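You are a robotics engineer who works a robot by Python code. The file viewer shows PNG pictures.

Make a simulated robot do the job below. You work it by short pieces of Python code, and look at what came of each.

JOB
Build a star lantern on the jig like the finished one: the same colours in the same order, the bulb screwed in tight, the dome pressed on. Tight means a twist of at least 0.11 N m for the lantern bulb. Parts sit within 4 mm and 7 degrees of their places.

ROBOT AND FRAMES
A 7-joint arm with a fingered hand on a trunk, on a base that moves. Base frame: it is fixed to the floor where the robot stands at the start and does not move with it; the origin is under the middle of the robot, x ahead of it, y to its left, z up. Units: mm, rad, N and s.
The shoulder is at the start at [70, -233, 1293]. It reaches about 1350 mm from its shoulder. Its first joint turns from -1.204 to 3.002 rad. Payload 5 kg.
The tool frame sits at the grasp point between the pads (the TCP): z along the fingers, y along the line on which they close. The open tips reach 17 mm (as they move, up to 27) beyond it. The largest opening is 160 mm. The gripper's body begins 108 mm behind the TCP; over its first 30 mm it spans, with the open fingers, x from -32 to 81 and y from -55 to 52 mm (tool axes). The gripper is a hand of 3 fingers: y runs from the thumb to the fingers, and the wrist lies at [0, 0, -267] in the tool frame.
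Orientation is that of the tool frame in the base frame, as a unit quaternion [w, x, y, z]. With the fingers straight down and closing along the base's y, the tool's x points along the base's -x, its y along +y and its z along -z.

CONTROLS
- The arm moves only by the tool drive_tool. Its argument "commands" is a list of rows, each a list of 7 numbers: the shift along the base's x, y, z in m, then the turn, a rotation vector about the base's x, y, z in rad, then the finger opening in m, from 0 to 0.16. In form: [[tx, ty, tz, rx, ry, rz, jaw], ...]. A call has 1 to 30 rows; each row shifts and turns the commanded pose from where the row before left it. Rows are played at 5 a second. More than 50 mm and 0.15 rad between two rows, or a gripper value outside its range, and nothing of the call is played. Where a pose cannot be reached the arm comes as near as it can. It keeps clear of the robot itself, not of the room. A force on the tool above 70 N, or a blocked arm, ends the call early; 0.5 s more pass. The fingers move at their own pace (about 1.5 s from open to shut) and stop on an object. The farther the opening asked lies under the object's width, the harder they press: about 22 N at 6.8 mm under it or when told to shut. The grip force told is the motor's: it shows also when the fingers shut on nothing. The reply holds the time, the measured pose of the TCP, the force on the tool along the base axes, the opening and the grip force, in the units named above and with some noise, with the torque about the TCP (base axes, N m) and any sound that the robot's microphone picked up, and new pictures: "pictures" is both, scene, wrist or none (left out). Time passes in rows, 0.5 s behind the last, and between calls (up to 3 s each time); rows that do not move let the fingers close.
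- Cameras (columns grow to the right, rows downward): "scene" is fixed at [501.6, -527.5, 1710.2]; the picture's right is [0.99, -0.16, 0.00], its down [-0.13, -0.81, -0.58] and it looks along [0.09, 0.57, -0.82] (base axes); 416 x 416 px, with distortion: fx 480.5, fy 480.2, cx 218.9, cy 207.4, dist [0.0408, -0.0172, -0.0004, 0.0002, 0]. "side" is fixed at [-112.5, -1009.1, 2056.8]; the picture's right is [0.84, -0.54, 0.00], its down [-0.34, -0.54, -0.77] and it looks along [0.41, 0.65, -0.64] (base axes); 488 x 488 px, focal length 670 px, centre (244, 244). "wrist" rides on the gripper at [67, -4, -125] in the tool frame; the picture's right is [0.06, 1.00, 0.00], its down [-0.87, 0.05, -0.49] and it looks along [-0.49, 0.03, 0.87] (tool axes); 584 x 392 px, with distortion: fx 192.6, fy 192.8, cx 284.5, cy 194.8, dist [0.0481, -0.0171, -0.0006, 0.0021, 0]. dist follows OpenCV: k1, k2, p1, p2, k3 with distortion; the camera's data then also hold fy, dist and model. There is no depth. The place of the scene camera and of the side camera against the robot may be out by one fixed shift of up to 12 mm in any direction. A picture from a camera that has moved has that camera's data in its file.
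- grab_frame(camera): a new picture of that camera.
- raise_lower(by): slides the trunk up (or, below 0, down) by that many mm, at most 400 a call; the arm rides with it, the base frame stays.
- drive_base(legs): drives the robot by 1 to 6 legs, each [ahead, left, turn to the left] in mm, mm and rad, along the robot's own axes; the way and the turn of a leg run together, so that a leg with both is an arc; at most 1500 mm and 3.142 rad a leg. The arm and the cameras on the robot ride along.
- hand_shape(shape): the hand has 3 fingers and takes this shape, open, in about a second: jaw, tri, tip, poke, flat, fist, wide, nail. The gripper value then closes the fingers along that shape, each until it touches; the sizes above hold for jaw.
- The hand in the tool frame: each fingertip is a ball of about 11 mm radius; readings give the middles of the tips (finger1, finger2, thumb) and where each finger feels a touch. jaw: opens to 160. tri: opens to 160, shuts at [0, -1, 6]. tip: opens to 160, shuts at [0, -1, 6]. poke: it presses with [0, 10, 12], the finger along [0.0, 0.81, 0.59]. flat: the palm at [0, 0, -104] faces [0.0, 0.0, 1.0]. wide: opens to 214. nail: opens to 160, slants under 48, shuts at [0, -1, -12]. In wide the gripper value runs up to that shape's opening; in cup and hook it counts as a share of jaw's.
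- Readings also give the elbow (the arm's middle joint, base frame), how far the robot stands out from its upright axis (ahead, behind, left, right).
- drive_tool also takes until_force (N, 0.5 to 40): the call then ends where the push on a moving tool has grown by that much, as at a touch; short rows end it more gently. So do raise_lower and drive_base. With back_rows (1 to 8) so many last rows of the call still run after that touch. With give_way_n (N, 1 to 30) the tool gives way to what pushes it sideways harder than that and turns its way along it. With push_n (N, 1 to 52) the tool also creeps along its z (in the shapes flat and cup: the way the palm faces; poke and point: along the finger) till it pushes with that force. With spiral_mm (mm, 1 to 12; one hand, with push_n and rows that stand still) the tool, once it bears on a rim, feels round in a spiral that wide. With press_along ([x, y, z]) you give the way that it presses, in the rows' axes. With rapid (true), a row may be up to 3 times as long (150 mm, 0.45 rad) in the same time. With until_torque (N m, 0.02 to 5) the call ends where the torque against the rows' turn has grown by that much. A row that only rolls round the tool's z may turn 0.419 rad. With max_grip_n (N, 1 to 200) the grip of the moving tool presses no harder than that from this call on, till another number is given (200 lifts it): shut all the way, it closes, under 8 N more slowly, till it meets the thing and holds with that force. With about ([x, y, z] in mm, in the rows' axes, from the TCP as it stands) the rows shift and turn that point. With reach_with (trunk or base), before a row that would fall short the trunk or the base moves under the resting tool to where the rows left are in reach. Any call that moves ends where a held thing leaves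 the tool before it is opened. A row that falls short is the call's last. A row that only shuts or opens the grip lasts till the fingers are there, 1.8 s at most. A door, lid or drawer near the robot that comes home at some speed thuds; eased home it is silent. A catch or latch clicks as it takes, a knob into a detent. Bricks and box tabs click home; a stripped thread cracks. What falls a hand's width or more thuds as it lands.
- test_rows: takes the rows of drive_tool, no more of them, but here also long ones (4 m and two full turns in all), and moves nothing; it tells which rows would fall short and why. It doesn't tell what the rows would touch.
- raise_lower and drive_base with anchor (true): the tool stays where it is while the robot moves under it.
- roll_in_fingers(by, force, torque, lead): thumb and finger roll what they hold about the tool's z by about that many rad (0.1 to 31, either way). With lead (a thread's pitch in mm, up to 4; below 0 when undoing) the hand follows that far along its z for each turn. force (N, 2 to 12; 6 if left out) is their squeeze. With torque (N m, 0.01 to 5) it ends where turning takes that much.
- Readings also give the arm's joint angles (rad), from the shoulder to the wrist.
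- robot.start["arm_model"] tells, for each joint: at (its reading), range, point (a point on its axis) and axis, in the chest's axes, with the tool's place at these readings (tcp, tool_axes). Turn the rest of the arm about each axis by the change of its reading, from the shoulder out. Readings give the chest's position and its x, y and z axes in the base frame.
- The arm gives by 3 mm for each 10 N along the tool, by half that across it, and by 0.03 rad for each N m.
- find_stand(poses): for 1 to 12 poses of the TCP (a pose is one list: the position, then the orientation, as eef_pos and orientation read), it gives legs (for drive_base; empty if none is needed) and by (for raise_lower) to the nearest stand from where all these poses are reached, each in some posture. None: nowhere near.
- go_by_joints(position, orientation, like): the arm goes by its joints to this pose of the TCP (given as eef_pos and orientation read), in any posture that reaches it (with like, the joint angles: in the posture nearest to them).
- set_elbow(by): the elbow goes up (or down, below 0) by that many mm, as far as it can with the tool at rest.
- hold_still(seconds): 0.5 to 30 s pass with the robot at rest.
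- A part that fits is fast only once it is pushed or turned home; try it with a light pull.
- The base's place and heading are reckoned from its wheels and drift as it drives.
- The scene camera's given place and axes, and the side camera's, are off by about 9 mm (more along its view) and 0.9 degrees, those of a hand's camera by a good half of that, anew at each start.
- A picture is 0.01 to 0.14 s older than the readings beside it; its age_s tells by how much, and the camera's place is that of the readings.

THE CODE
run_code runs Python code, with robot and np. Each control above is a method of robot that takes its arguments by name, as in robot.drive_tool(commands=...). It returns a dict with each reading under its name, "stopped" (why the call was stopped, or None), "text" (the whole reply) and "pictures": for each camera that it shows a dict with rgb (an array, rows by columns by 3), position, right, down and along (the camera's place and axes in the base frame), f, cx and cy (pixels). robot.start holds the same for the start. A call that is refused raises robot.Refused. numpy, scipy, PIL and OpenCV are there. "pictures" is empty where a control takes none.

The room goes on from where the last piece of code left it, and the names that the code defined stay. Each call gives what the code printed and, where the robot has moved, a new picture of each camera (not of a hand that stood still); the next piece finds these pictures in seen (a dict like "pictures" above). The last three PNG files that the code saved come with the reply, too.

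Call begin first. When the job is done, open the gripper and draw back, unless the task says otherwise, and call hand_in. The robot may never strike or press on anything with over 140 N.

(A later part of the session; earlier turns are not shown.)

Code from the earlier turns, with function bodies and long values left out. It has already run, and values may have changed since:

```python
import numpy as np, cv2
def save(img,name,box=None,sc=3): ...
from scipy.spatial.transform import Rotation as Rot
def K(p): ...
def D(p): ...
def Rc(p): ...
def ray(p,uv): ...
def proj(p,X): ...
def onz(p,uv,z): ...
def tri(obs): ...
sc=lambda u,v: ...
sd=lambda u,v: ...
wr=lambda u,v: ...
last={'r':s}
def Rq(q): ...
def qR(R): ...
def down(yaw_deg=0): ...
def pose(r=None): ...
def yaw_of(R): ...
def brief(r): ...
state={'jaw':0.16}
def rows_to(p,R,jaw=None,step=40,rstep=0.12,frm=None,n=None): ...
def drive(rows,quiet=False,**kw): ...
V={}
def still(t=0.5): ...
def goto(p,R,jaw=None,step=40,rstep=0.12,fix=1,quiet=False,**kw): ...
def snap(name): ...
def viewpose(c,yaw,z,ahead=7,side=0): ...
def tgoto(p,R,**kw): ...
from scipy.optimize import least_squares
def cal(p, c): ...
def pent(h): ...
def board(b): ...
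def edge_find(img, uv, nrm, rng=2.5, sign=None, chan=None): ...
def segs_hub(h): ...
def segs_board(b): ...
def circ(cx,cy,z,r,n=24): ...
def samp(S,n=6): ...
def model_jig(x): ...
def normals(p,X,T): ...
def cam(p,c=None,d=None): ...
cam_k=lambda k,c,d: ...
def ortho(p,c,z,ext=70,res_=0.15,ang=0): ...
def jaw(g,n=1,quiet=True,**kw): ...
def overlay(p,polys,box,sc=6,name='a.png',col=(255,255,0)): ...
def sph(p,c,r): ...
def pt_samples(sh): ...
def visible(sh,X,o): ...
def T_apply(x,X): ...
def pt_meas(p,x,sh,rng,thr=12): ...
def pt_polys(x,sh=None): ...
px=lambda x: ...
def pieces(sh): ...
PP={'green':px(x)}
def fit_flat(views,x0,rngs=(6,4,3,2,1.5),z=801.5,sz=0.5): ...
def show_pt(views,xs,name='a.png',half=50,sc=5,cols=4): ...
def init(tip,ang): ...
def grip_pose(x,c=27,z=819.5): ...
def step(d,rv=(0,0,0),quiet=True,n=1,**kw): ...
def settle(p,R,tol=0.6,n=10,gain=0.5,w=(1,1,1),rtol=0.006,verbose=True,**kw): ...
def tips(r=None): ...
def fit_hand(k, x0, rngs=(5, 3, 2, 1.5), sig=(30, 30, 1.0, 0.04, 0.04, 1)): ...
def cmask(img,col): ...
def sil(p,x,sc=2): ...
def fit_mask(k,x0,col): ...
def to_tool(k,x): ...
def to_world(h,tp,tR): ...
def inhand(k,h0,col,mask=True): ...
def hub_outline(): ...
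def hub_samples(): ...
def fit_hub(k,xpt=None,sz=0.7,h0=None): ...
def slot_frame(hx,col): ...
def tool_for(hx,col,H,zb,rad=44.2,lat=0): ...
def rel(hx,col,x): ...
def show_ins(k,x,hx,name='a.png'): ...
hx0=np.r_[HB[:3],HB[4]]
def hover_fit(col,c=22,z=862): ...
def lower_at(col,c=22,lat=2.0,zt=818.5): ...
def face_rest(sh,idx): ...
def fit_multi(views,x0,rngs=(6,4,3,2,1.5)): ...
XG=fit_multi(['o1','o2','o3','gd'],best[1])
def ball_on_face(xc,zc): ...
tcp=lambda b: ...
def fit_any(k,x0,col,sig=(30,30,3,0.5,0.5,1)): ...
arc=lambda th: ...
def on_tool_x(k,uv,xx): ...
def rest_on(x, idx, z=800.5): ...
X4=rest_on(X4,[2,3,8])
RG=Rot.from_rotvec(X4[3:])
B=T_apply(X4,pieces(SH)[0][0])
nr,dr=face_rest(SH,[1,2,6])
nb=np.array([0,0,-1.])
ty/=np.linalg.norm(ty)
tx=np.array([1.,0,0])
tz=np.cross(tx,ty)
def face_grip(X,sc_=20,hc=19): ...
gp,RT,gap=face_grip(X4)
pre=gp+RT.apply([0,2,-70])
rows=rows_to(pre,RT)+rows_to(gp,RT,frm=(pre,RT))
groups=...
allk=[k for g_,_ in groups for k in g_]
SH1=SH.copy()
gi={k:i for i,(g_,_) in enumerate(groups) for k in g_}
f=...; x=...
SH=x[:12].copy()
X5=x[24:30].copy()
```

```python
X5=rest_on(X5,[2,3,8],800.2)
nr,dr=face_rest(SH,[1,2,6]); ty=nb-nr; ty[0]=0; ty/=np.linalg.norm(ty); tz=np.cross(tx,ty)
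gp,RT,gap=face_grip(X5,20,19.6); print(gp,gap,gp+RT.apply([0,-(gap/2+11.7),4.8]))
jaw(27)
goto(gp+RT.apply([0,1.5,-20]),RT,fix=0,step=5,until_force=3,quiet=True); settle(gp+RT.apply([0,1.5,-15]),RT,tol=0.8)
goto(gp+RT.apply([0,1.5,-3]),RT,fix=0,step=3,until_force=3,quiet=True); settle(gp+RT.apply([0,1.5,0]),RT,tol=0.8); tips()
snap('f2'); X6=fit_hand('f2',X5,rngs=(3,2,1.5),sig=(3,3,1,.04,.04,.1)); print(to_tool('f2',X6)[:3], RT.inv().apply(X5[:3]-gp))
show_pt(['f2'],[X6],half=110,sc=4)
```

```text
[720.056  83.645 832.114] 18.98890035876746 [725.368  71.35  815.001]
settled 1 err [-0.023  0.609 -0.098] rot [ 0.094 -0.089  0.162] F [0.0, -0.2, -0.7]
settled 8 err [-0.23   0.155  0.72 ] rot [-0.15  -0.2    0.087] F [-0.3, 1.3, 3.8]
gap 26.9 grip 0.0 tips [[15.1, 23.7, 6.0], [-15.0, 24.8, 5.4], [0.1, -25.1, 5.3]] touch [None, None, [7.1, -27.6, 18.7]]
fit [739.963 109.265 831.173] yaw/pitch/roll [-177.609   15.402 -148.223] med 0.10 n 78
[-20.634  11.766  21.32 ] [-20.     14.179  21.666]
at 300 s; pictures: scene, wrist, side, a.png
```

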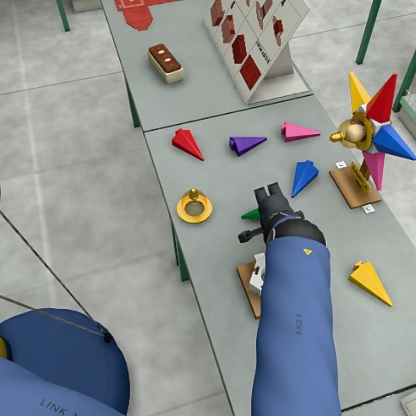

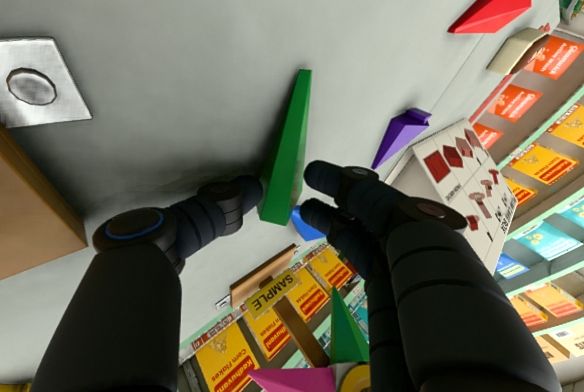

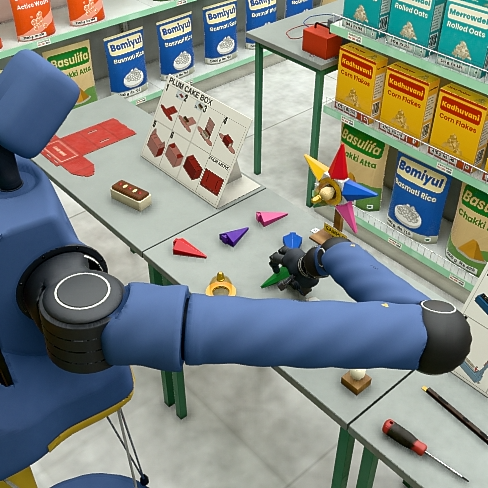

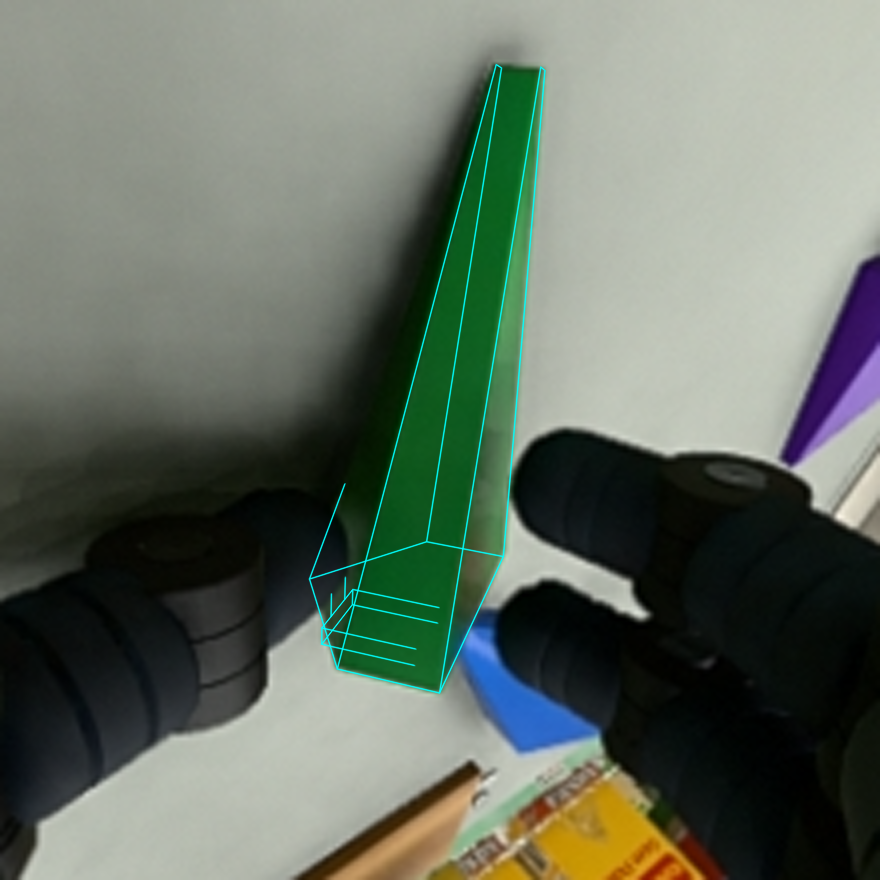

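```python
step((0,-0.5,0.3))
for gp_ in [23,19.5,16]:
    jaw(gp_,max_grip_n=14); still(); tips(); print(last['r']['force'])
    snap('f3'); X6=fit_hand('f3',X6,rngs=(5,4,3,2,1.5),sig=(5,5,3,.1,.1,.1)); print(to_tool('f3',X6)[:3])
show_pt(['f3'],[X6],half=110,sc=4)
```

```text
gap 22.7 grip 0.0 tips [[14.8, 23.3, 6.4], [-15.2, 21.7, 6.1], [-0.7, -22.9, 5.1]] touch None
[-0.1, -0.1, 0.1]
fit [738.581 112.507 831.274] yaw/pitch/roll [-174.362   15.098 -147.615] med 0.12 n 60
[-20.483  14.499  22.77 ]
gap 20.0 grip 0.1 tips [[15.0, 21.2, 6.6], [-14.8, 21.4, 5.9], [0.0, -20.4, 4.5]] touch None
[-0.2, -0.2, -0.3]
fit [739.049 113.191 831.089] yaw/pitch/roll [-174.671   15.351 -148.026] med 0.10 n 59
[-20.928  14.78   23.436]
gap 17.8 grip 4.5 tips [[15.7, 18.6, 6.0], [-14.3, 20.5, 6.2], [0.0, -19.2, 3.4]] touch [[15.6, 10.0, 9.4], [-15.1, 10.7, 8.4], [-1.3, -8.5, 7.0]]
[-0.3, -0.7, 0.2]
fit [740.531 114.857 830.671] yaw/pitch/roll [-174.163   15.598 -147.485] med 0.12 n 48
[-22.414  15.394  25.041]
at 306 s; pictures: scene, wrist, side, a.png
```

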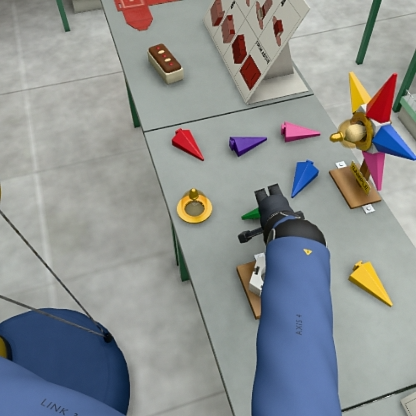

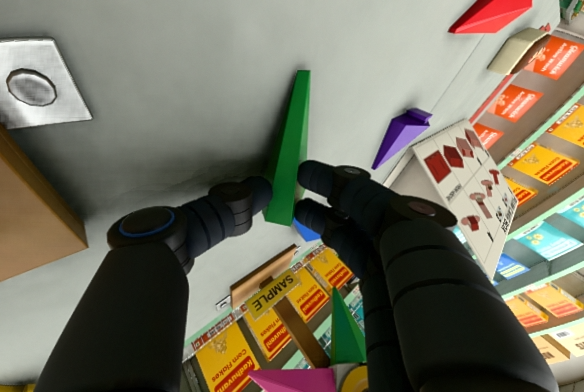

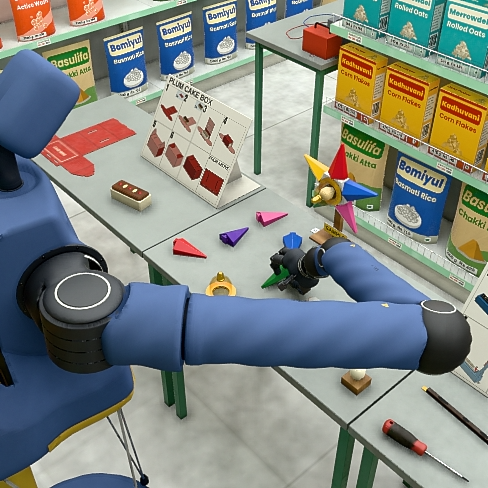

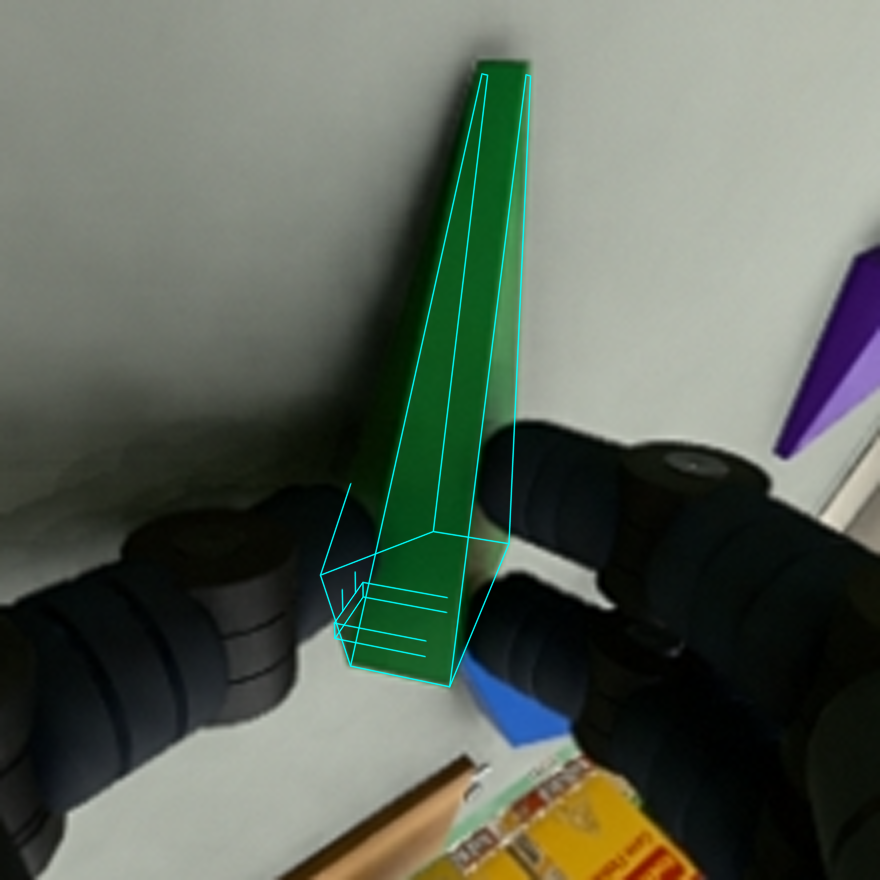

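```python
jaw(12.5,max_grip_n=12); still(); tips()
snap('f4'); x0=X6.copy(); x0[:3]+=[-1.5,-1,0.5]; X6=fit_hand('f4',rest_on(x0,[2,3,8],800.2),rngs=(6,5,4,3,2,1.5),sig=(2,2,.5,.03,.03,.1)); H=to_tool('f4',X6); print(H[:3])
r=step((0,0,3),n=2); tips()
p0,R0=pose(); Xn=to_world(H,p0,R0); B=T_apply(Xn,pieces(SH)[0][0]); piv=B[3]; ax=B[3]-B[8]; ax/=np.linalg.norm(ax)
nw=Rot.from_rotvec(Xn[3:]).apply(face_rest(SH,[3,4,9])[0]); ang=np.degrees(np.arccos(-nw[2])); print(piv,ax,ang)
def roll_rows(p0,R0,piv,ax,ang,n):
    rows=[];pp,RR=p0,R0
    for t in np.linspace(0,ang,n+1)[1:]:
        Q=Rot.from_rotvec(-ax*np.radians(t)); q=piv+Q.apply(p0-piv); Rn=Q*R0
        rows.append(list((q-pp)/1000)+list((Rn*RR.inv()).as_rotvec())+[state['jaw']]); pp,RR=q,Rn
    return rows,pp,RR
rows,pe,Re=roll_rows(p0,R0,piv,ax,ang,20); print(pe,Re.as_matrix())
print(T_apply(to_world(H,pe,Re),pieces(SH)[0][0])[[3,4,8,9]])
print(robot.test_rows(commands=[[float(v) for v in w] for w in rows])['text'])
show_pt(['f4'],[X6],half=110,sc=4)
```

```text
gap 16.0 grip 12.3 tips [[14.6, 18.3, 6.1], [-14.8, 18.7, 5.8], [0.6, -18.6, 4.0]] touch [[15.3, 10.2, 8.1], [-15.3, 10.6, 8.4], [-2.3, -8.9, 7.1]]
fit [738.918 113.776 831.166] yaw/pitch/roll [-173.324   15.053 -147.287] med 0.09 n 51
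[-20.814  15.241  23.834]
gap 16.0 grip 11.6 tips [[14.6, 18.3, 6.1], [-14.8, 18.7, 5.8], [0.6, -18.6, 4.0]] touch [[14.6, 10.0, 8.1], [-15.4, 11.0, 8.2], [-2.2, -9.2, 6.6]]
[745.533 127.775 803.249] [0.961 0.275 0.003] 55.04486443114982
[707.362 124.361 849.991] [[-0.882 -0.273  0.384]
 [-0.349  0.926 -0.144]
 [-0.316 -0.261 -0.912]]
[[745.533 127.775 803.249]
 [737.96  145.405 803.243]
 [650.535 100.606 802.994]
 [647.908 106.721 802.991]]
every row is in reach
fingertips at the last pose, as now bent (base frame): [[692.0, 135.0, 835.0], [719.0, 147.0, 844.0], [715.0, 108.0, 851.0]]
at 308 s; pictures: scene, wrist, side, a.png
```

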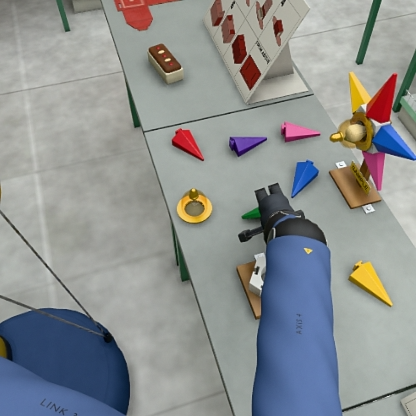

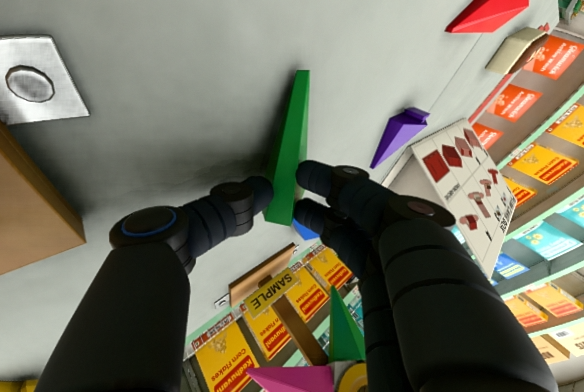

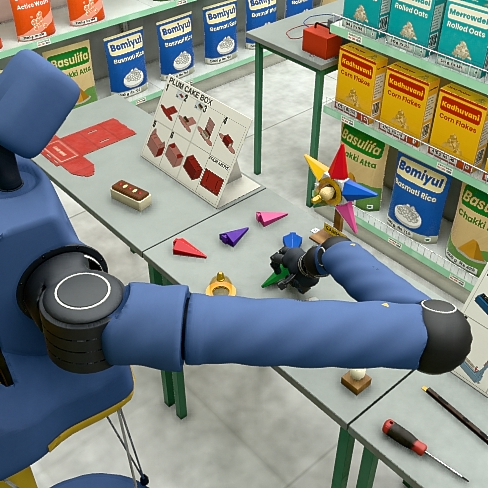

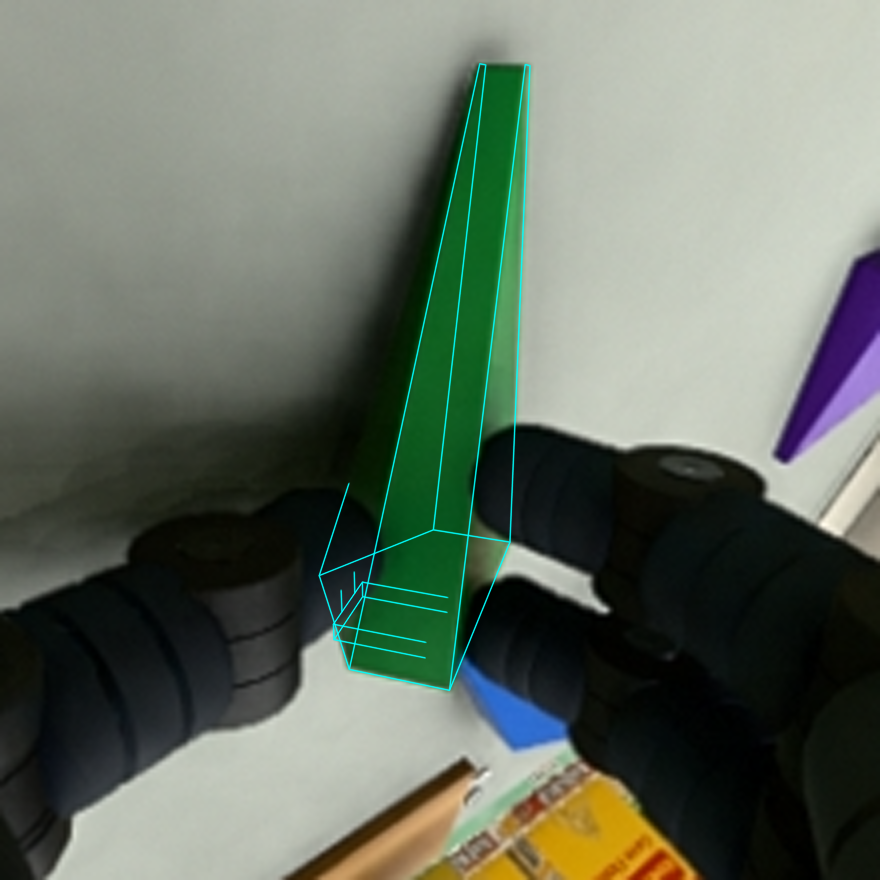

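```python
r=drive(rows,until_force=5); tips(); print(r['joint angles'],r['elbow'])
p=snap('f5'); Xn=fit_hand('f5',to_world(H,p['tp'],p['tR']),rngs=(4,3,2,1.5),sig=(2,2,2,.05,.05,.05)); H=to_tool('f5',Xn); print(H[:3])
print(T_apply(Xn,pieces(SH)[0][0])[[3,4,8,9]]); show_pt(['f5'],[Xn],half=110,sc=4)
```

```text
t 312.8 pos [707.5 123.9 850.5] yaw 21.6 z-ax [ 0.381 -0.142 -0.914] F [-1.0, -1.2, -0.6] T [0.06, 0.01, 0.0] gap 15.8 grip 11.1 | stop: None
    touch: [[15.1, 10.3, 7.9], [-14.9, 11.1, 8.0], [-1.4, -8.6, 7.4]]
    joints allow a turn about the tool's z of: [1.571, -4.189]
gap 15.8 grip 11.1 tips [[14.6, 18.3, 6.1], [-14.8, 18.7, 5.8], [0.6, -18.6, 4.0]] touch [[15.1, 10.3, 7.9], [-14.9, 11.1, 8.0], [-1.4, -8.6, 7.4]]
[1.813, -0.033, -2.077, 1.829, -1.264, -0.236, 1.515] [620.1, -181.1, 1403.8]
fit [730.963 142.031 830.783] yaw/pitch/roll [-156.729   14.708  -89.853] med 0.10 n 43
[-20.863  15.041  24.607]
[[745.255 127.211 803.069]
 [737.686 144.843 803.022]
 [650.265 100.076 804.919]
 [647.64  106.191 804.902]]
at 313 s; pictures: scene, wrist, side, a.png
```

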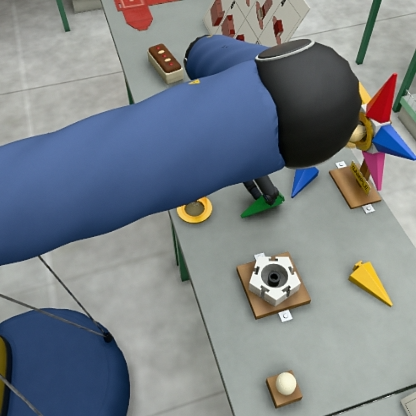

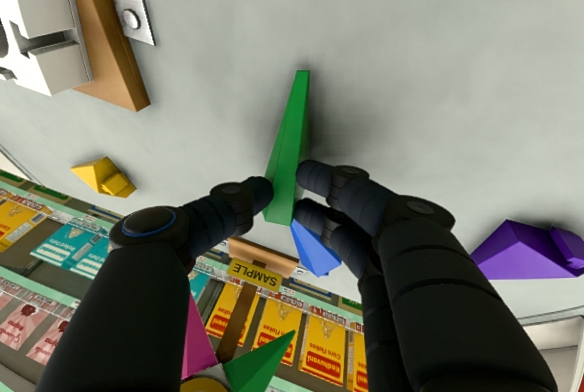

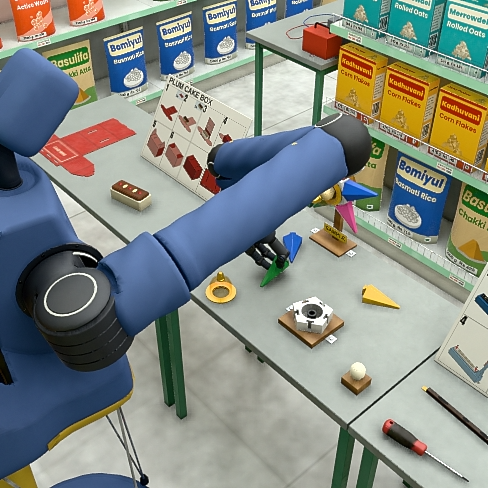

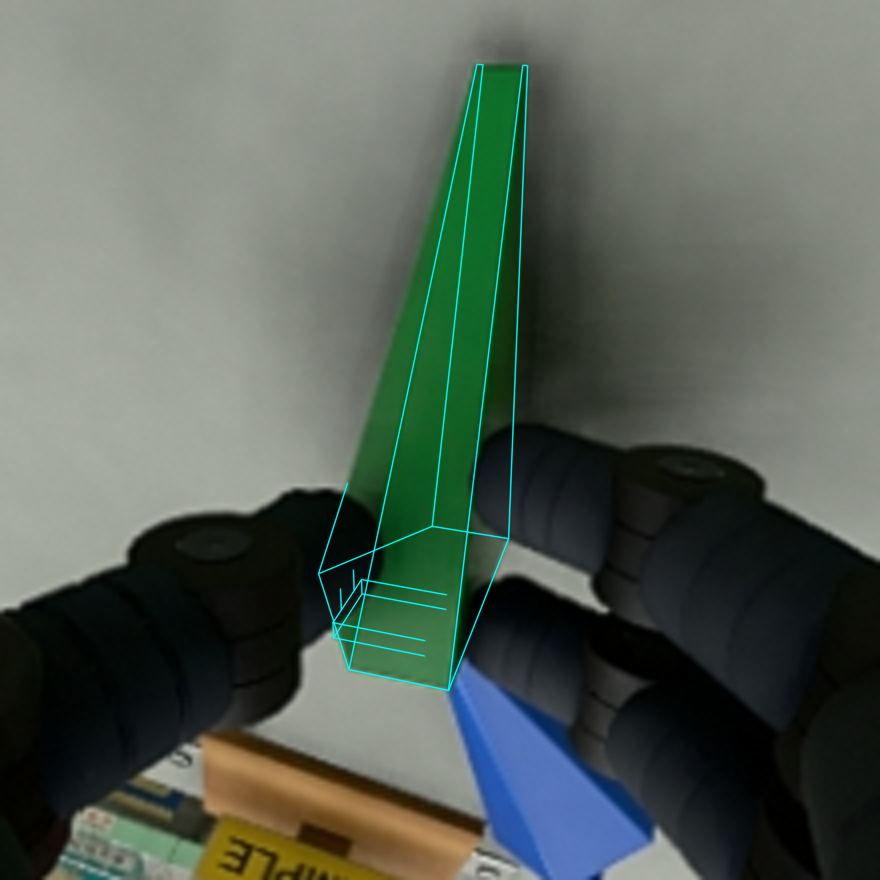

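```python
r=drive([[0,0,-0.0007,0,0,0,state['jaw']]]*10,until_force=1.5); still(); print(last['r']['force'])
jaw(19); jaw(23); jaw(30); jaw(40); tips()
p=snap('f6'); x0=rest_on(to_world(H,p['tp'],p['tR']),[3,4,9],800.2); X7=fit_hand('f6',x0,rngs=(5,4,3,2,1.5),sig=(3,3,1,.05,.05,.05))
p0,R0=pose(); goto(p0+R0.apply([0,0,-45]),R0,fix=0,step=8,until_force=3,quiet=True)
snap('f7'); X7=fit_multi(['f6','f7'],X7,rngs=(3,2,1.5)); show_pt(['f6','f7'],[X7]*2,half=110,sc=3)
```

```text
t 315.5 pos [709.  125.7 846.8] yaw 21.8 z-ax [ 0.383 -0.143 -0.912] F [0.2, 0.1, 0.9] T [0.03, -0.01, 0.01] gap 15.8 grip 10.6 | stop: stopped in row 8: the force on the tool changed by as much as was asked; the commanded pose now lies on the row's line, as far along as the tool got
    touch: [[15.6, 9.6, 7.9], [-14.5, 11.4, 7.8], [-2.0, -8.8, 7.1]]
    joints allow a turn about the tool's z of: [1.571, -4.189]
    stopped in row 8: the force on the tool changed by as much as was asked; the commanded pose now lies on the row's line, as far along as the tool got
[0.2, -1.0, 0.8]
gap 38.8 grip 0.0 tips [[15.1, 30.0, 6.0], [-15.4, 29.5, 6.9], [0.2, -31.7, 4.6]] touch None
fit [732.448 143.58  826.997] yaw/pitch/roll [-156.674   15.227  -90.47 ] med 0.14 n 104
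multi [731.768 143.108 827.857] [-156.571   16.538  -90.201] med 0.56
at 322 s; pictures: scene, wrist, side, a.png
```

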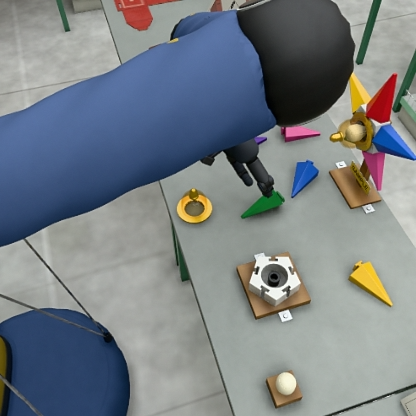

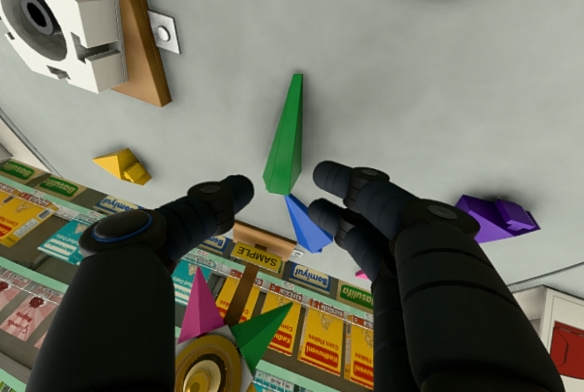

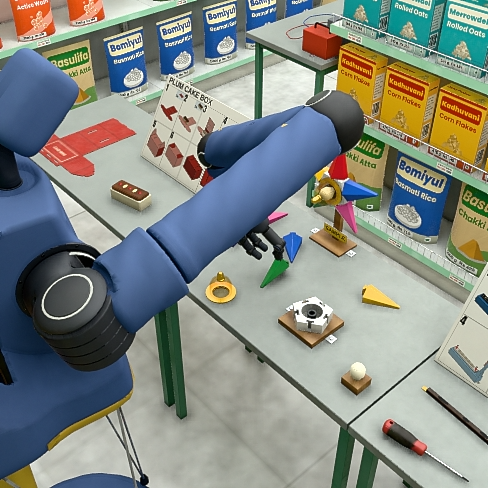

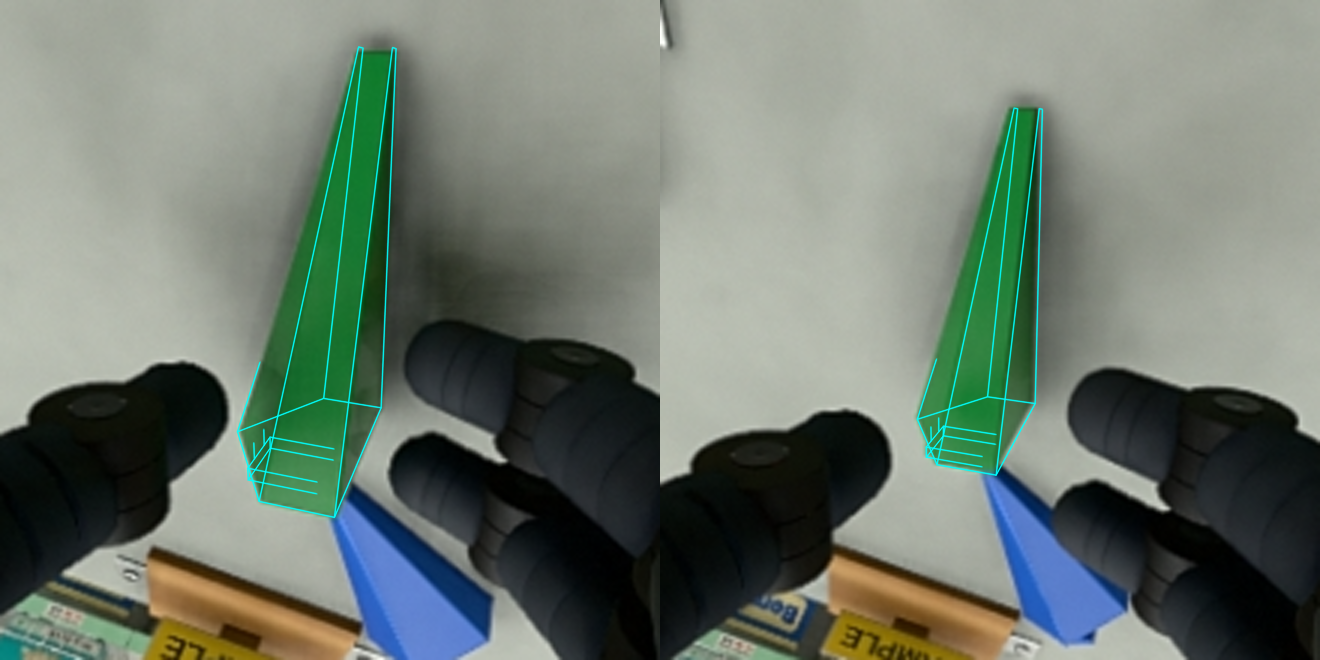

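```python
X7=rest_on(X7,[3,4,9],800.2); B=T_apply(X7,pieces(SH)[0][0]); piv=B[4]; ax=B[4]-B[9]; ax/=np.linalg.norm(ax); yw=np.degrees(np.arctan2(ax[1],ax[0])); print(piv,yw)
sc_=14; con=np.array([sc_,-(SH[0]-0.283*sc_)+4,0]); con[2]=(dr-nr[0]*con[0]-nr[1]*con[1])/nr[2]
b=T_apply(X7,con+12*nr); print(T_apply(X7,con),b)
R=down(yw); fwd=R.apply([0,1,0])
step((0,0,20),n=2); jaw(100)
tgoto(tcp(b-fwd*12+[0,0,45]),R,fix=0,step=15,rstep=0.08,quiet=True)
goto(tcp(b-fwd*12+[0,0,1]),R,fix=0,step=8,until_force=3,quiet=True); settle(tcp(b-fwd*6),R,tol=1)
arc=lambda th: piv+Rot.from_rotvec(-ax*np.radians(th)).apply(b-piv)
pts_=[b-fwd*6,b-fwd*3]+[arc(t) for t in np.arange(0,42.1,3)]
print(pts_[-1])
r=drive([list((q1-q0)/1000)+[0,0,0,0.1] for q0,q1 in zip(pts_[:-1],pts_[1:])],until_force=3)
p=snap('f8'); save(p['rgb'],'a.png',(150,40,420,300),3)
```

```text
[739.226 146.45  800.2  ] 23.48536122845149
[722.433 117.501 843.958] [722.088 106.662 849.097]
settled 6 err [-0.491 -0.348 -0.197] rot [0.    0.    0.056] F [-0.4, -0.5, 0.3]
[706.013 143.658 856.386]
t 334.4 pos [682.7 201.6 859.5] yaw 23.5 z-ax [ 0.    -0.002 -1.   ] F [-0.5, -0.1, 0.1] T [-0.02, -0.02, -0.01] gap 98.5 grip 0.0 | stop: None
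    joints allow a turn about the tool's z of: [1.745, -4.538]
at 335 s; pictures: scene, wrist, side, a.png
```

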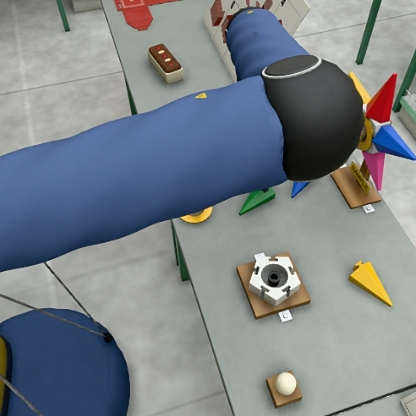

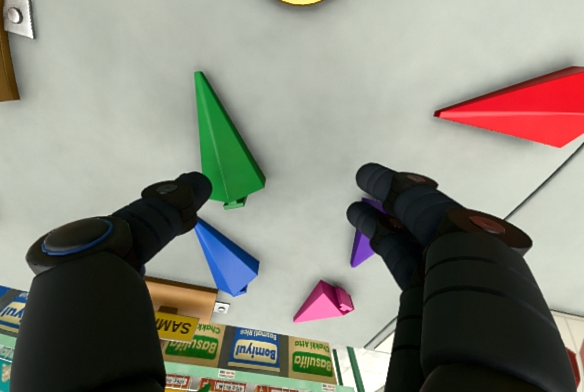

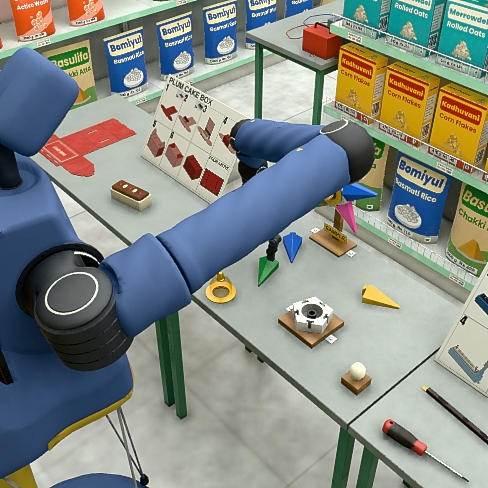

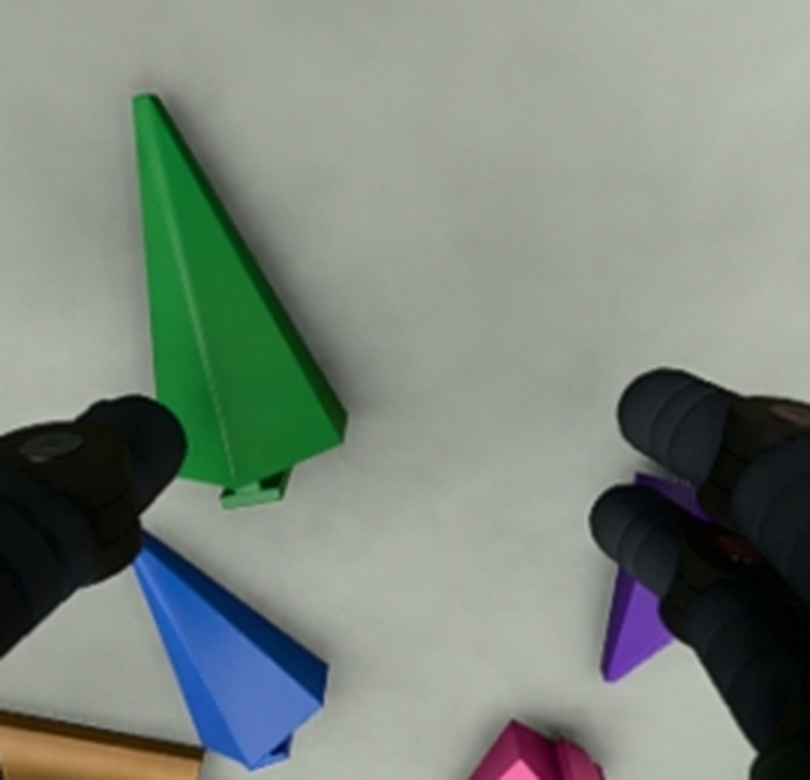

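```python
step((0,0,35),n=3); snap('f9')
x0=init((648,106),219); x0[2]=800.5; PP['green']=fit_flat(['f9'],fit_mask('f9',x0,'green'),rngs=(3,2,1.5),z=800.5,sz=0.1)
jaw(68)
tgoto([680,140,895],down(120),fix=0,quiet=True)
g,R=grip_pose(PP['green'],22); tgoto([g[0],g[1],890],R,fix=0)
hover_fit('green')
def pick(col,zt=818.5):
    g,R=lower_at(col,zt=zt); tp,tR=pose()
    H=np.r_[tR.inv().apply(PP[col][:3]-tp),(tR.inv()*Rot.from_rotvec(PP[col][3:])).as_rotvec()]
    for gp_ in [56,50,46,42]: jaw(gp_,max_grip_n=7)
    tips(); jaw(36,max_grip_n=14); still(); tips()
    x,H=inhand(col+'_g',H,col)
    contacts(H); return x,H
def contacts(H):
    t=last['r'].get('touch') or []
    for nm,c in zip(('f1','f2','th'),t):
        if c is None: print(nm,'no touch'); continue
        q=Rot.from_rotvec(H[3:]).inv().apply(np.array(c)-H[:3]); print(nm,'s %.1f h %.1f wall %.1f'%(q[0],q[2],SH[1]-(SH[1]-SH[5])*q[0]/SH[3]))
x,H=pick('green'); show_pt(['green_g'],[x],half=80,sc=5)
```

```text
flat fit [720.891 169.505 800.5  ] ang -142.1 med 0.12 n 112
t 344.6 pos [702.  158.7 889.4] yaw -142.1 z-ax [ 0.001  0.009 -1.   ] F [-0.2, 0.5, -0.6] T [-0.02, 0.0, 0.01] gap 67.7 grip 0.1 | stop: None
    joints allow a turn about the tool's z of: [5.236, -1.047]
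flat fit [721.844 170.176 800.497] ang -142.1 med 0.29 n 123
settled 5 err [ 0.192 -0.389 -0.3  ] rot [-0.108 -0.037 -0.07 ] F [0.6, 0.0, -0.4]
flat fit [722.006 169.697 800.495] ang -142.0 med 0.37 n 116
settled 0 err [0.    0.222 0.8  ] rot [-0.108 -0.037 -0.182] F [-0.2, 0.2, -0.2]
t 353.4 pos [705.6 153.9 817.6] yaw -142.2 z-ax [ 0.001 -0.002 -1.   ] F [-0.1, -0.2, 1.9] T [-0.02, -0.04, 0.03] gap 67.8 grip 0.1 | stop: None
    mean force: [0.3, -0.28, 0.85]
    touch: [-, [-13.4, 45.6, 19.1], -]
gap 42.3 grip 2.7 tips [[15.3, 32.8, 6.2], [-15.0, 30.0, 6.0], [0.0, -32.9, 5.1]] touch [[15.8, 25.9, 10.0], [-14.2, 20.0, 5.7], [4.5, -24.3, 5.1]]
gap 40.4 grip 14.6 tips [[14.0, 31.8, 6.1], [-14.7, 27.9, 6.0], [0.4, -32.1, 4.0]] touch [[15.6, 25.2, 7.5], [-14.2, 20.5, 5.8], [3.1, -23.7, 4.2]]
fit [723.815 171.677 798.604] yaw/pitch/roll [-133.96     0.517   -1.35 ] med 0.12 n 82
in tool [25.278 -2.962 19.198] [ 8.226  0.519 -1.606]
f1 s 13.4 h 12.3 wall 17.4
f2 s 42.2 h 13.3 wall 13.6
th s 17.9 h 14.1 wall 16.8
at 359 s; pictures: scene, wrist, side, a.png
```

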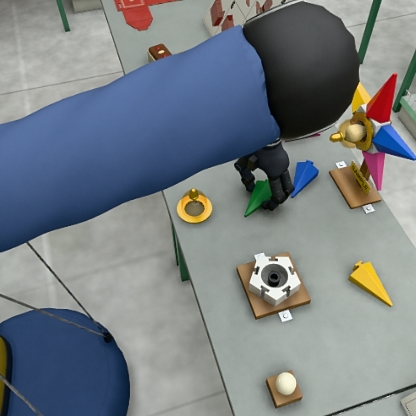

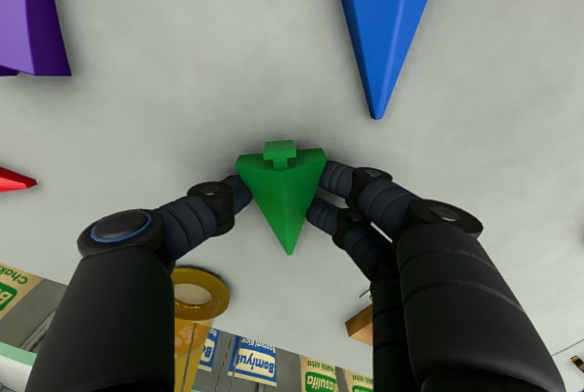

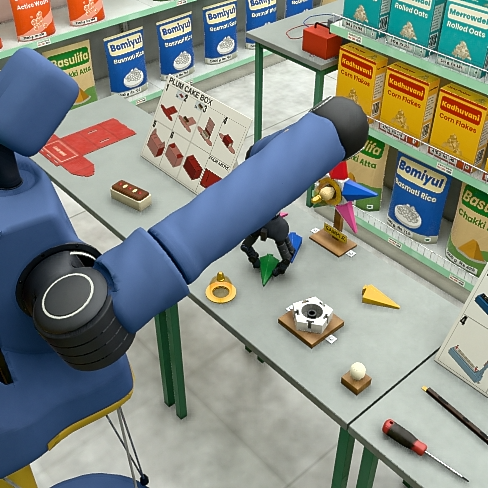

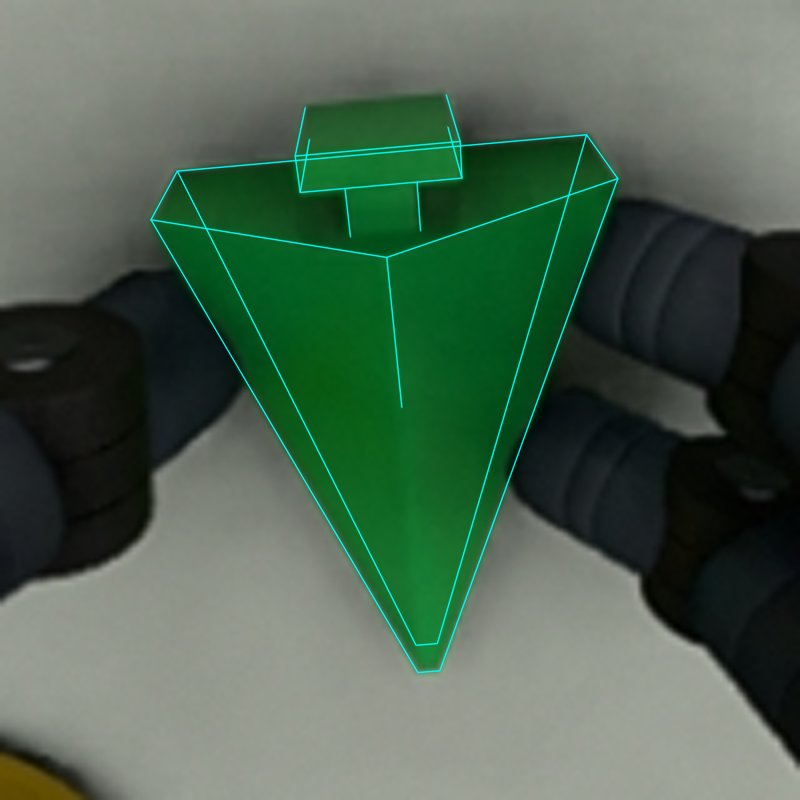

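```python
def carry(p,R,col,step=20,rstep=0.07,**kw):
    global H
    r=tgoto(p,R,fix=0,step=step,rstep=rstep,quiet=True,**kw); r=last['r']; print('at',r['eef_pos'],'gap',r['finger_gap'],'grip',r['grip_force'],'F',r['force'])
    x,H=inhand(col+'_c',H,col); return x
step((0,0,6),n=2); x,H=inhand('green_c',H,'green')
tp,tR=tool_for(hx0,'green',H,5); print(tp,yaw_of(tR))
carry([660,95,825],down(180),'green')
x=carry([615,45,825],tR,'green'); contacts(H)
show_pt(['green_c'],[x],half=80,sc=5)
```

```text
fit [721.909 172.142 806.353] yaw/pitch/roll [-133.92     0.298   -1.598] med 0.13 n 93
in tool [25.118 -3.013 19.525] [ 8.267  0.35  -1.7  ]
[620.279 -46.968 872.184] 144.39156196409587
at [661.4, 95.1, 824.2] gap 40.4 grip 13.9 F [-0.2, -0.7, -0.1]
fit [686.478  98.119 804.615] yaw/pitch/roll [-171.463    0.078   -1.837] med 0.12 n 89
in tool [25.175 -2.99  19.597] [ 8.194  0.271 -1.576]
at [613.7, 46.0, 822.7] gap 40.2 grip 13.7 F [0.7, -0.1, 0.0]
fit [635.666  33.468 802.635] yaw/pitch/roll [152.331  -0.906   0.624] med 0.10 n 92
in tool [25.08  -3.384 19.832] [ 8.249 -0.557 -1.413]
f1 s 13.1 h 12.9 wall 17.4
f2 s 42.1 h 14.5 wall 13.6
th s 17.9 h 13.5 wall 16.8
at 366 s; pictures: scene, wrist, side, a.png
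```

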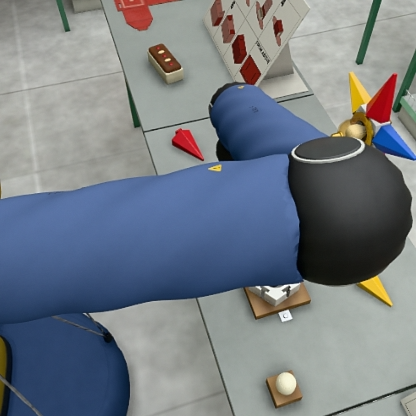

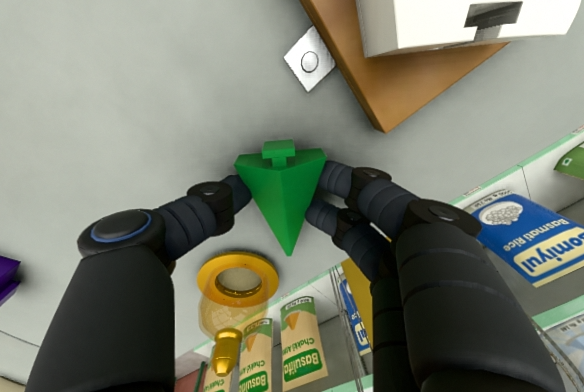

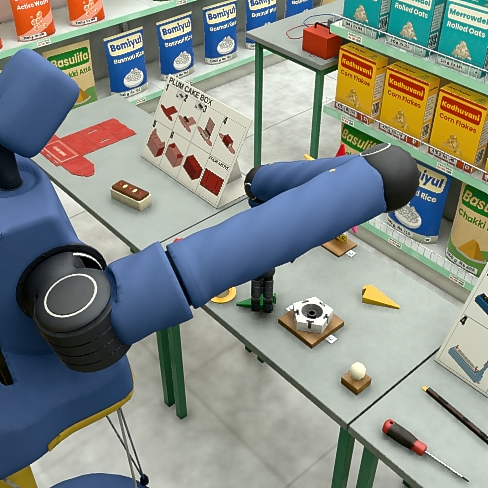

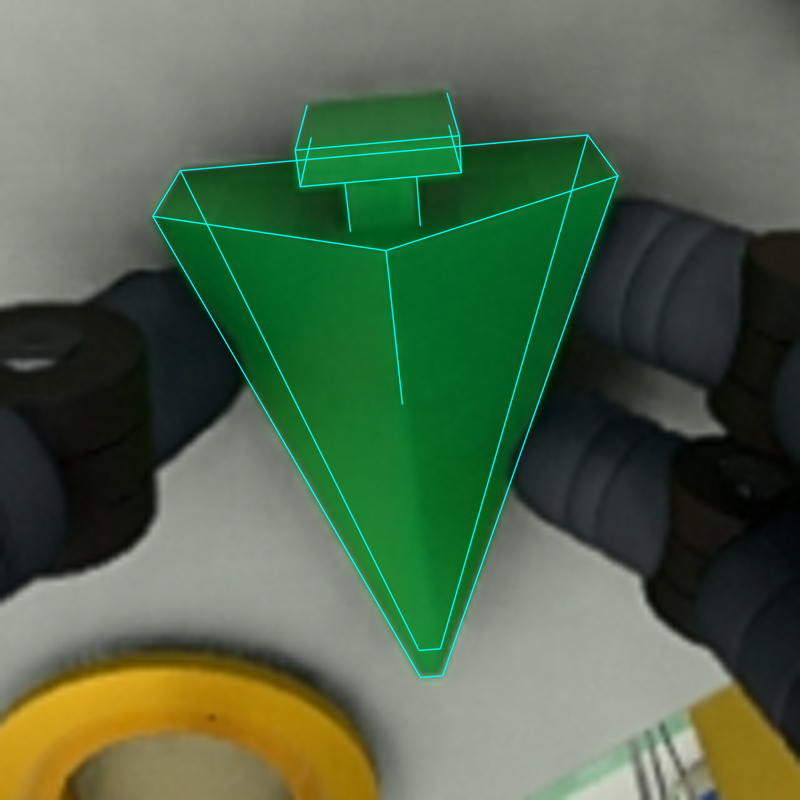

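```python
tp,tR=tool_for(hx0,'green',H,7)
tgoto([615,40,tp[2]+2],tR,fix=0,step=12,quiet=True)
tgoto(tp+[0,0,1],tR,fix=0,step=15,quiet=True,until_force=4); settle(tp,tR,tol=0.8)
xi,H=inhand('gi',H,'green',mask=False); hx=fit_hub('gi',xi); rel(hx,'green',xi); show_ins('gi',xi,hx);
```

```text
settled 10 err [ 0.533 -0.154  0.195] rot [-0.195  0.155  0.19 ] F [0.1, 0.0, -0.7]
fit [642.634 -59.445 854.176] yaw/pitch/roll [152.781  -0.059   1.311] med 0.16 n 97
in tool [25.018 -3.356 20.065] [ 8.174 -0.569 -0.346]
hub [681.591 -79.698 847.757] ang 8.76 med 0.12 124
key bottom (rad,lat,z) [-0.296 -0.248  9.41 ] key top [-0.324 -0.865 36.403] yaw/pitch/roll [ 0.02  -0.059  1.311]
at 378 s; pictures: scene, wrist, side, a.png
```

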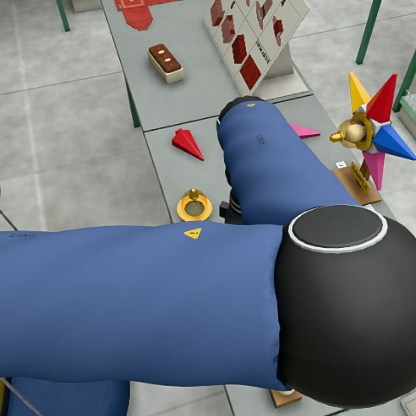

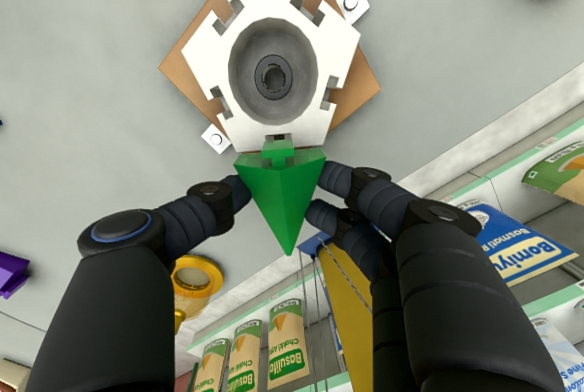

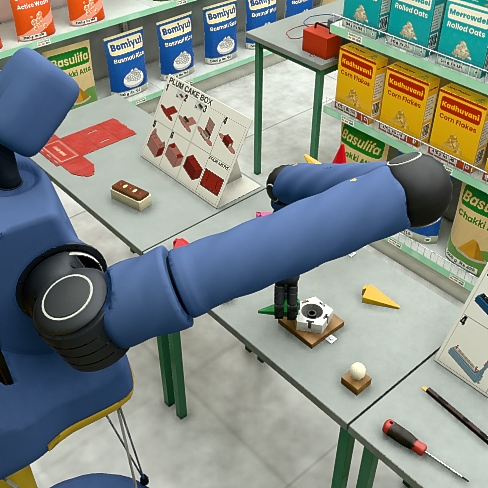

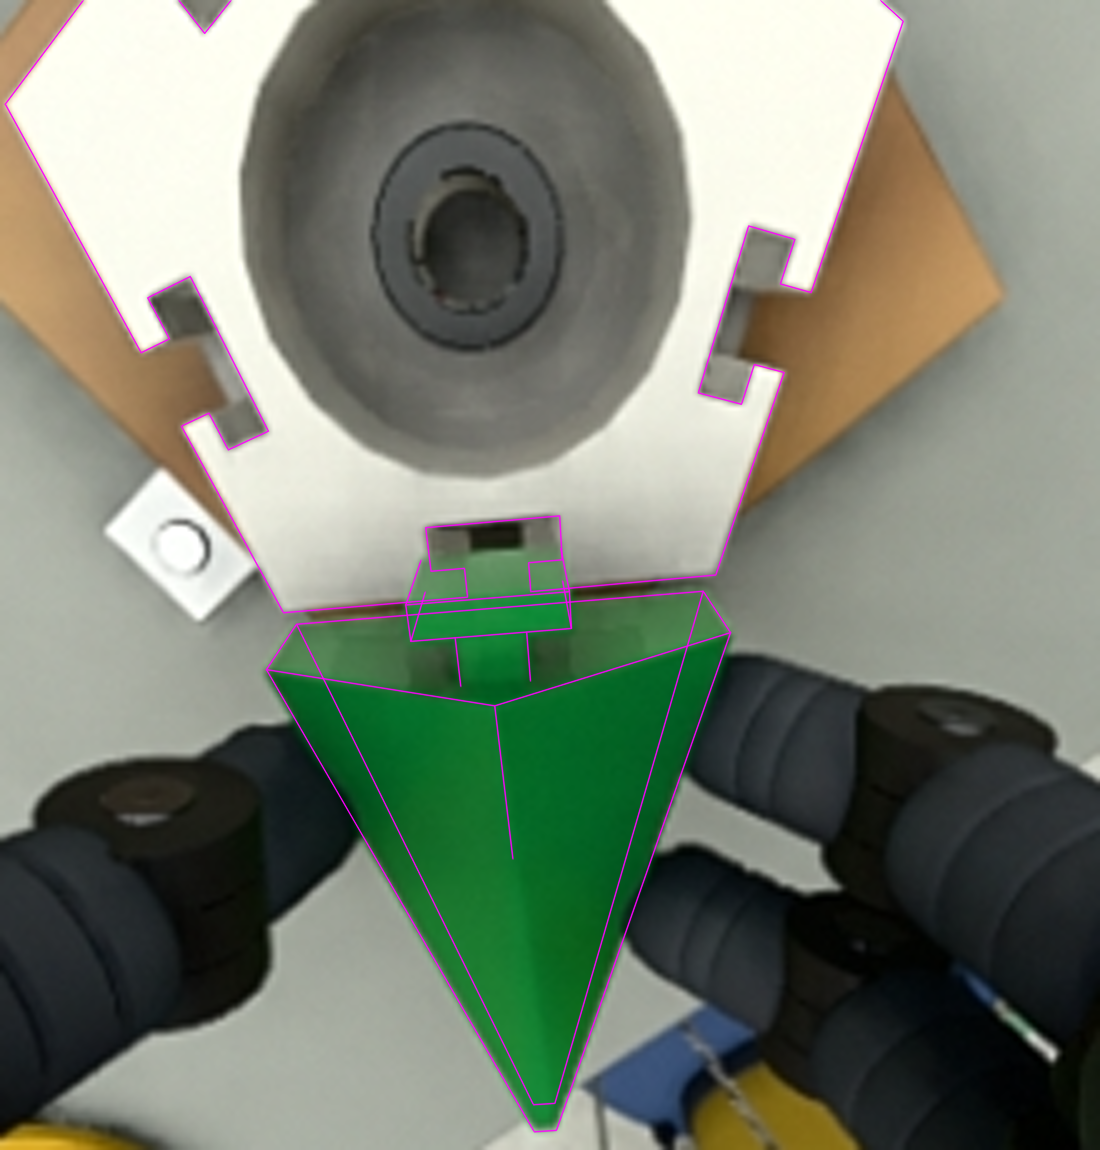

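```python
def level_H(H,roll=-0.8,pitch=0.0):
    e=(down(0)*Rot.from_rotvec(H[3:])).as_euler('ZYX',degrees=True); R=down(0).inv()*Rot.from_euler('ZYX',[e[0],(e[1]+pitch)/2,(e[2]+roll)/2],degrees=True)
    c=np.array([0,0,22.]); return np.r_[T_apply(H,c)-R.apply(c),R.as_rotvec()]
Hs=level_H(H)
def where(col,hx,Hs):
    c,Rs=slot_frame(hx,col); x=to_world(Hs,*pose()); b=Rs.inv().apply(x[:3]-c)-[44.2,0,0]; F=Rs.inv().apply(last['r']['force'])
    print('base (rad,lat,z)',b,'F(rad,lat,z)',F,'grip',last['r']['grip_force'],last['r']['stopped'] and 'STOP'); return b,F
tp,tR=tool_for(hx,'green',Hs,2.5,rad=44.6); settle(tp,tR,tol=0.5,w=(1,1,.4),n=14); where('green',hx,Hs)
for i in range(5):
    r=step((0,0,-2),n=2,until_force=2.5); b,F=where('green',hx,Hs)
    if r['stopped']: break
xi,H=inhand('gi',H,'green',mask=False); hx2=fit_hub('gi',xi); rel(hx2,'green',xi); show_ins('gi',xi,hx2);
```

```text
settled 14 err [ 0.331 -0.773 -1.293] rot [ 0.024 -0.053  0.027] F [0.2, 0.6, -1.4]
base (rad,lat,z) [-0.261  0.507  1.222] F(rad,lat,z) [ 0.097 -0.625 -1.4  ] grip 13.6 None
base (rad,lat,z) [-1.158  0.72   0.022] F(rad,lat,z) [-0.226  0.221  0.   ] grip 12.8 None
base (rad,lat,z) [-0.885  0.475 -1.977] F(rad,lat,z) [-0.671 -0.008  2.4  ] grip 13.5 None
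base (rad,lat,z) [-1.108  0.759 -2.228] F(rad,lat,z) [ 0.097 -0.625  1.7  ] grip 13.6 None
base (rad,lat,z) [-0.683 -1.159 -2.328] F(rad,lat,z) [ 0.498 -0.531  2.3  ] grip 13.1 STOP
fit [644.229 -60.337 847.382] yaw/pitch/roll [152.873   1.413   0.062] med 0.15 n 100
in tool [25.675 -3.596 18.765] [ 8.246  1.093 -0.466]
hub [680.903 -79.433 848.055] ang 8.83 med 0.12 120
key bottom (rad,lat,z) [-2.776 -0.253  2.518] key top [-2.11  -0.282 29.51 ] yaw/pitch/roll [0.041 1.413 0.062]
at 389 s; pictures: scene, wrist, side, a.png
```

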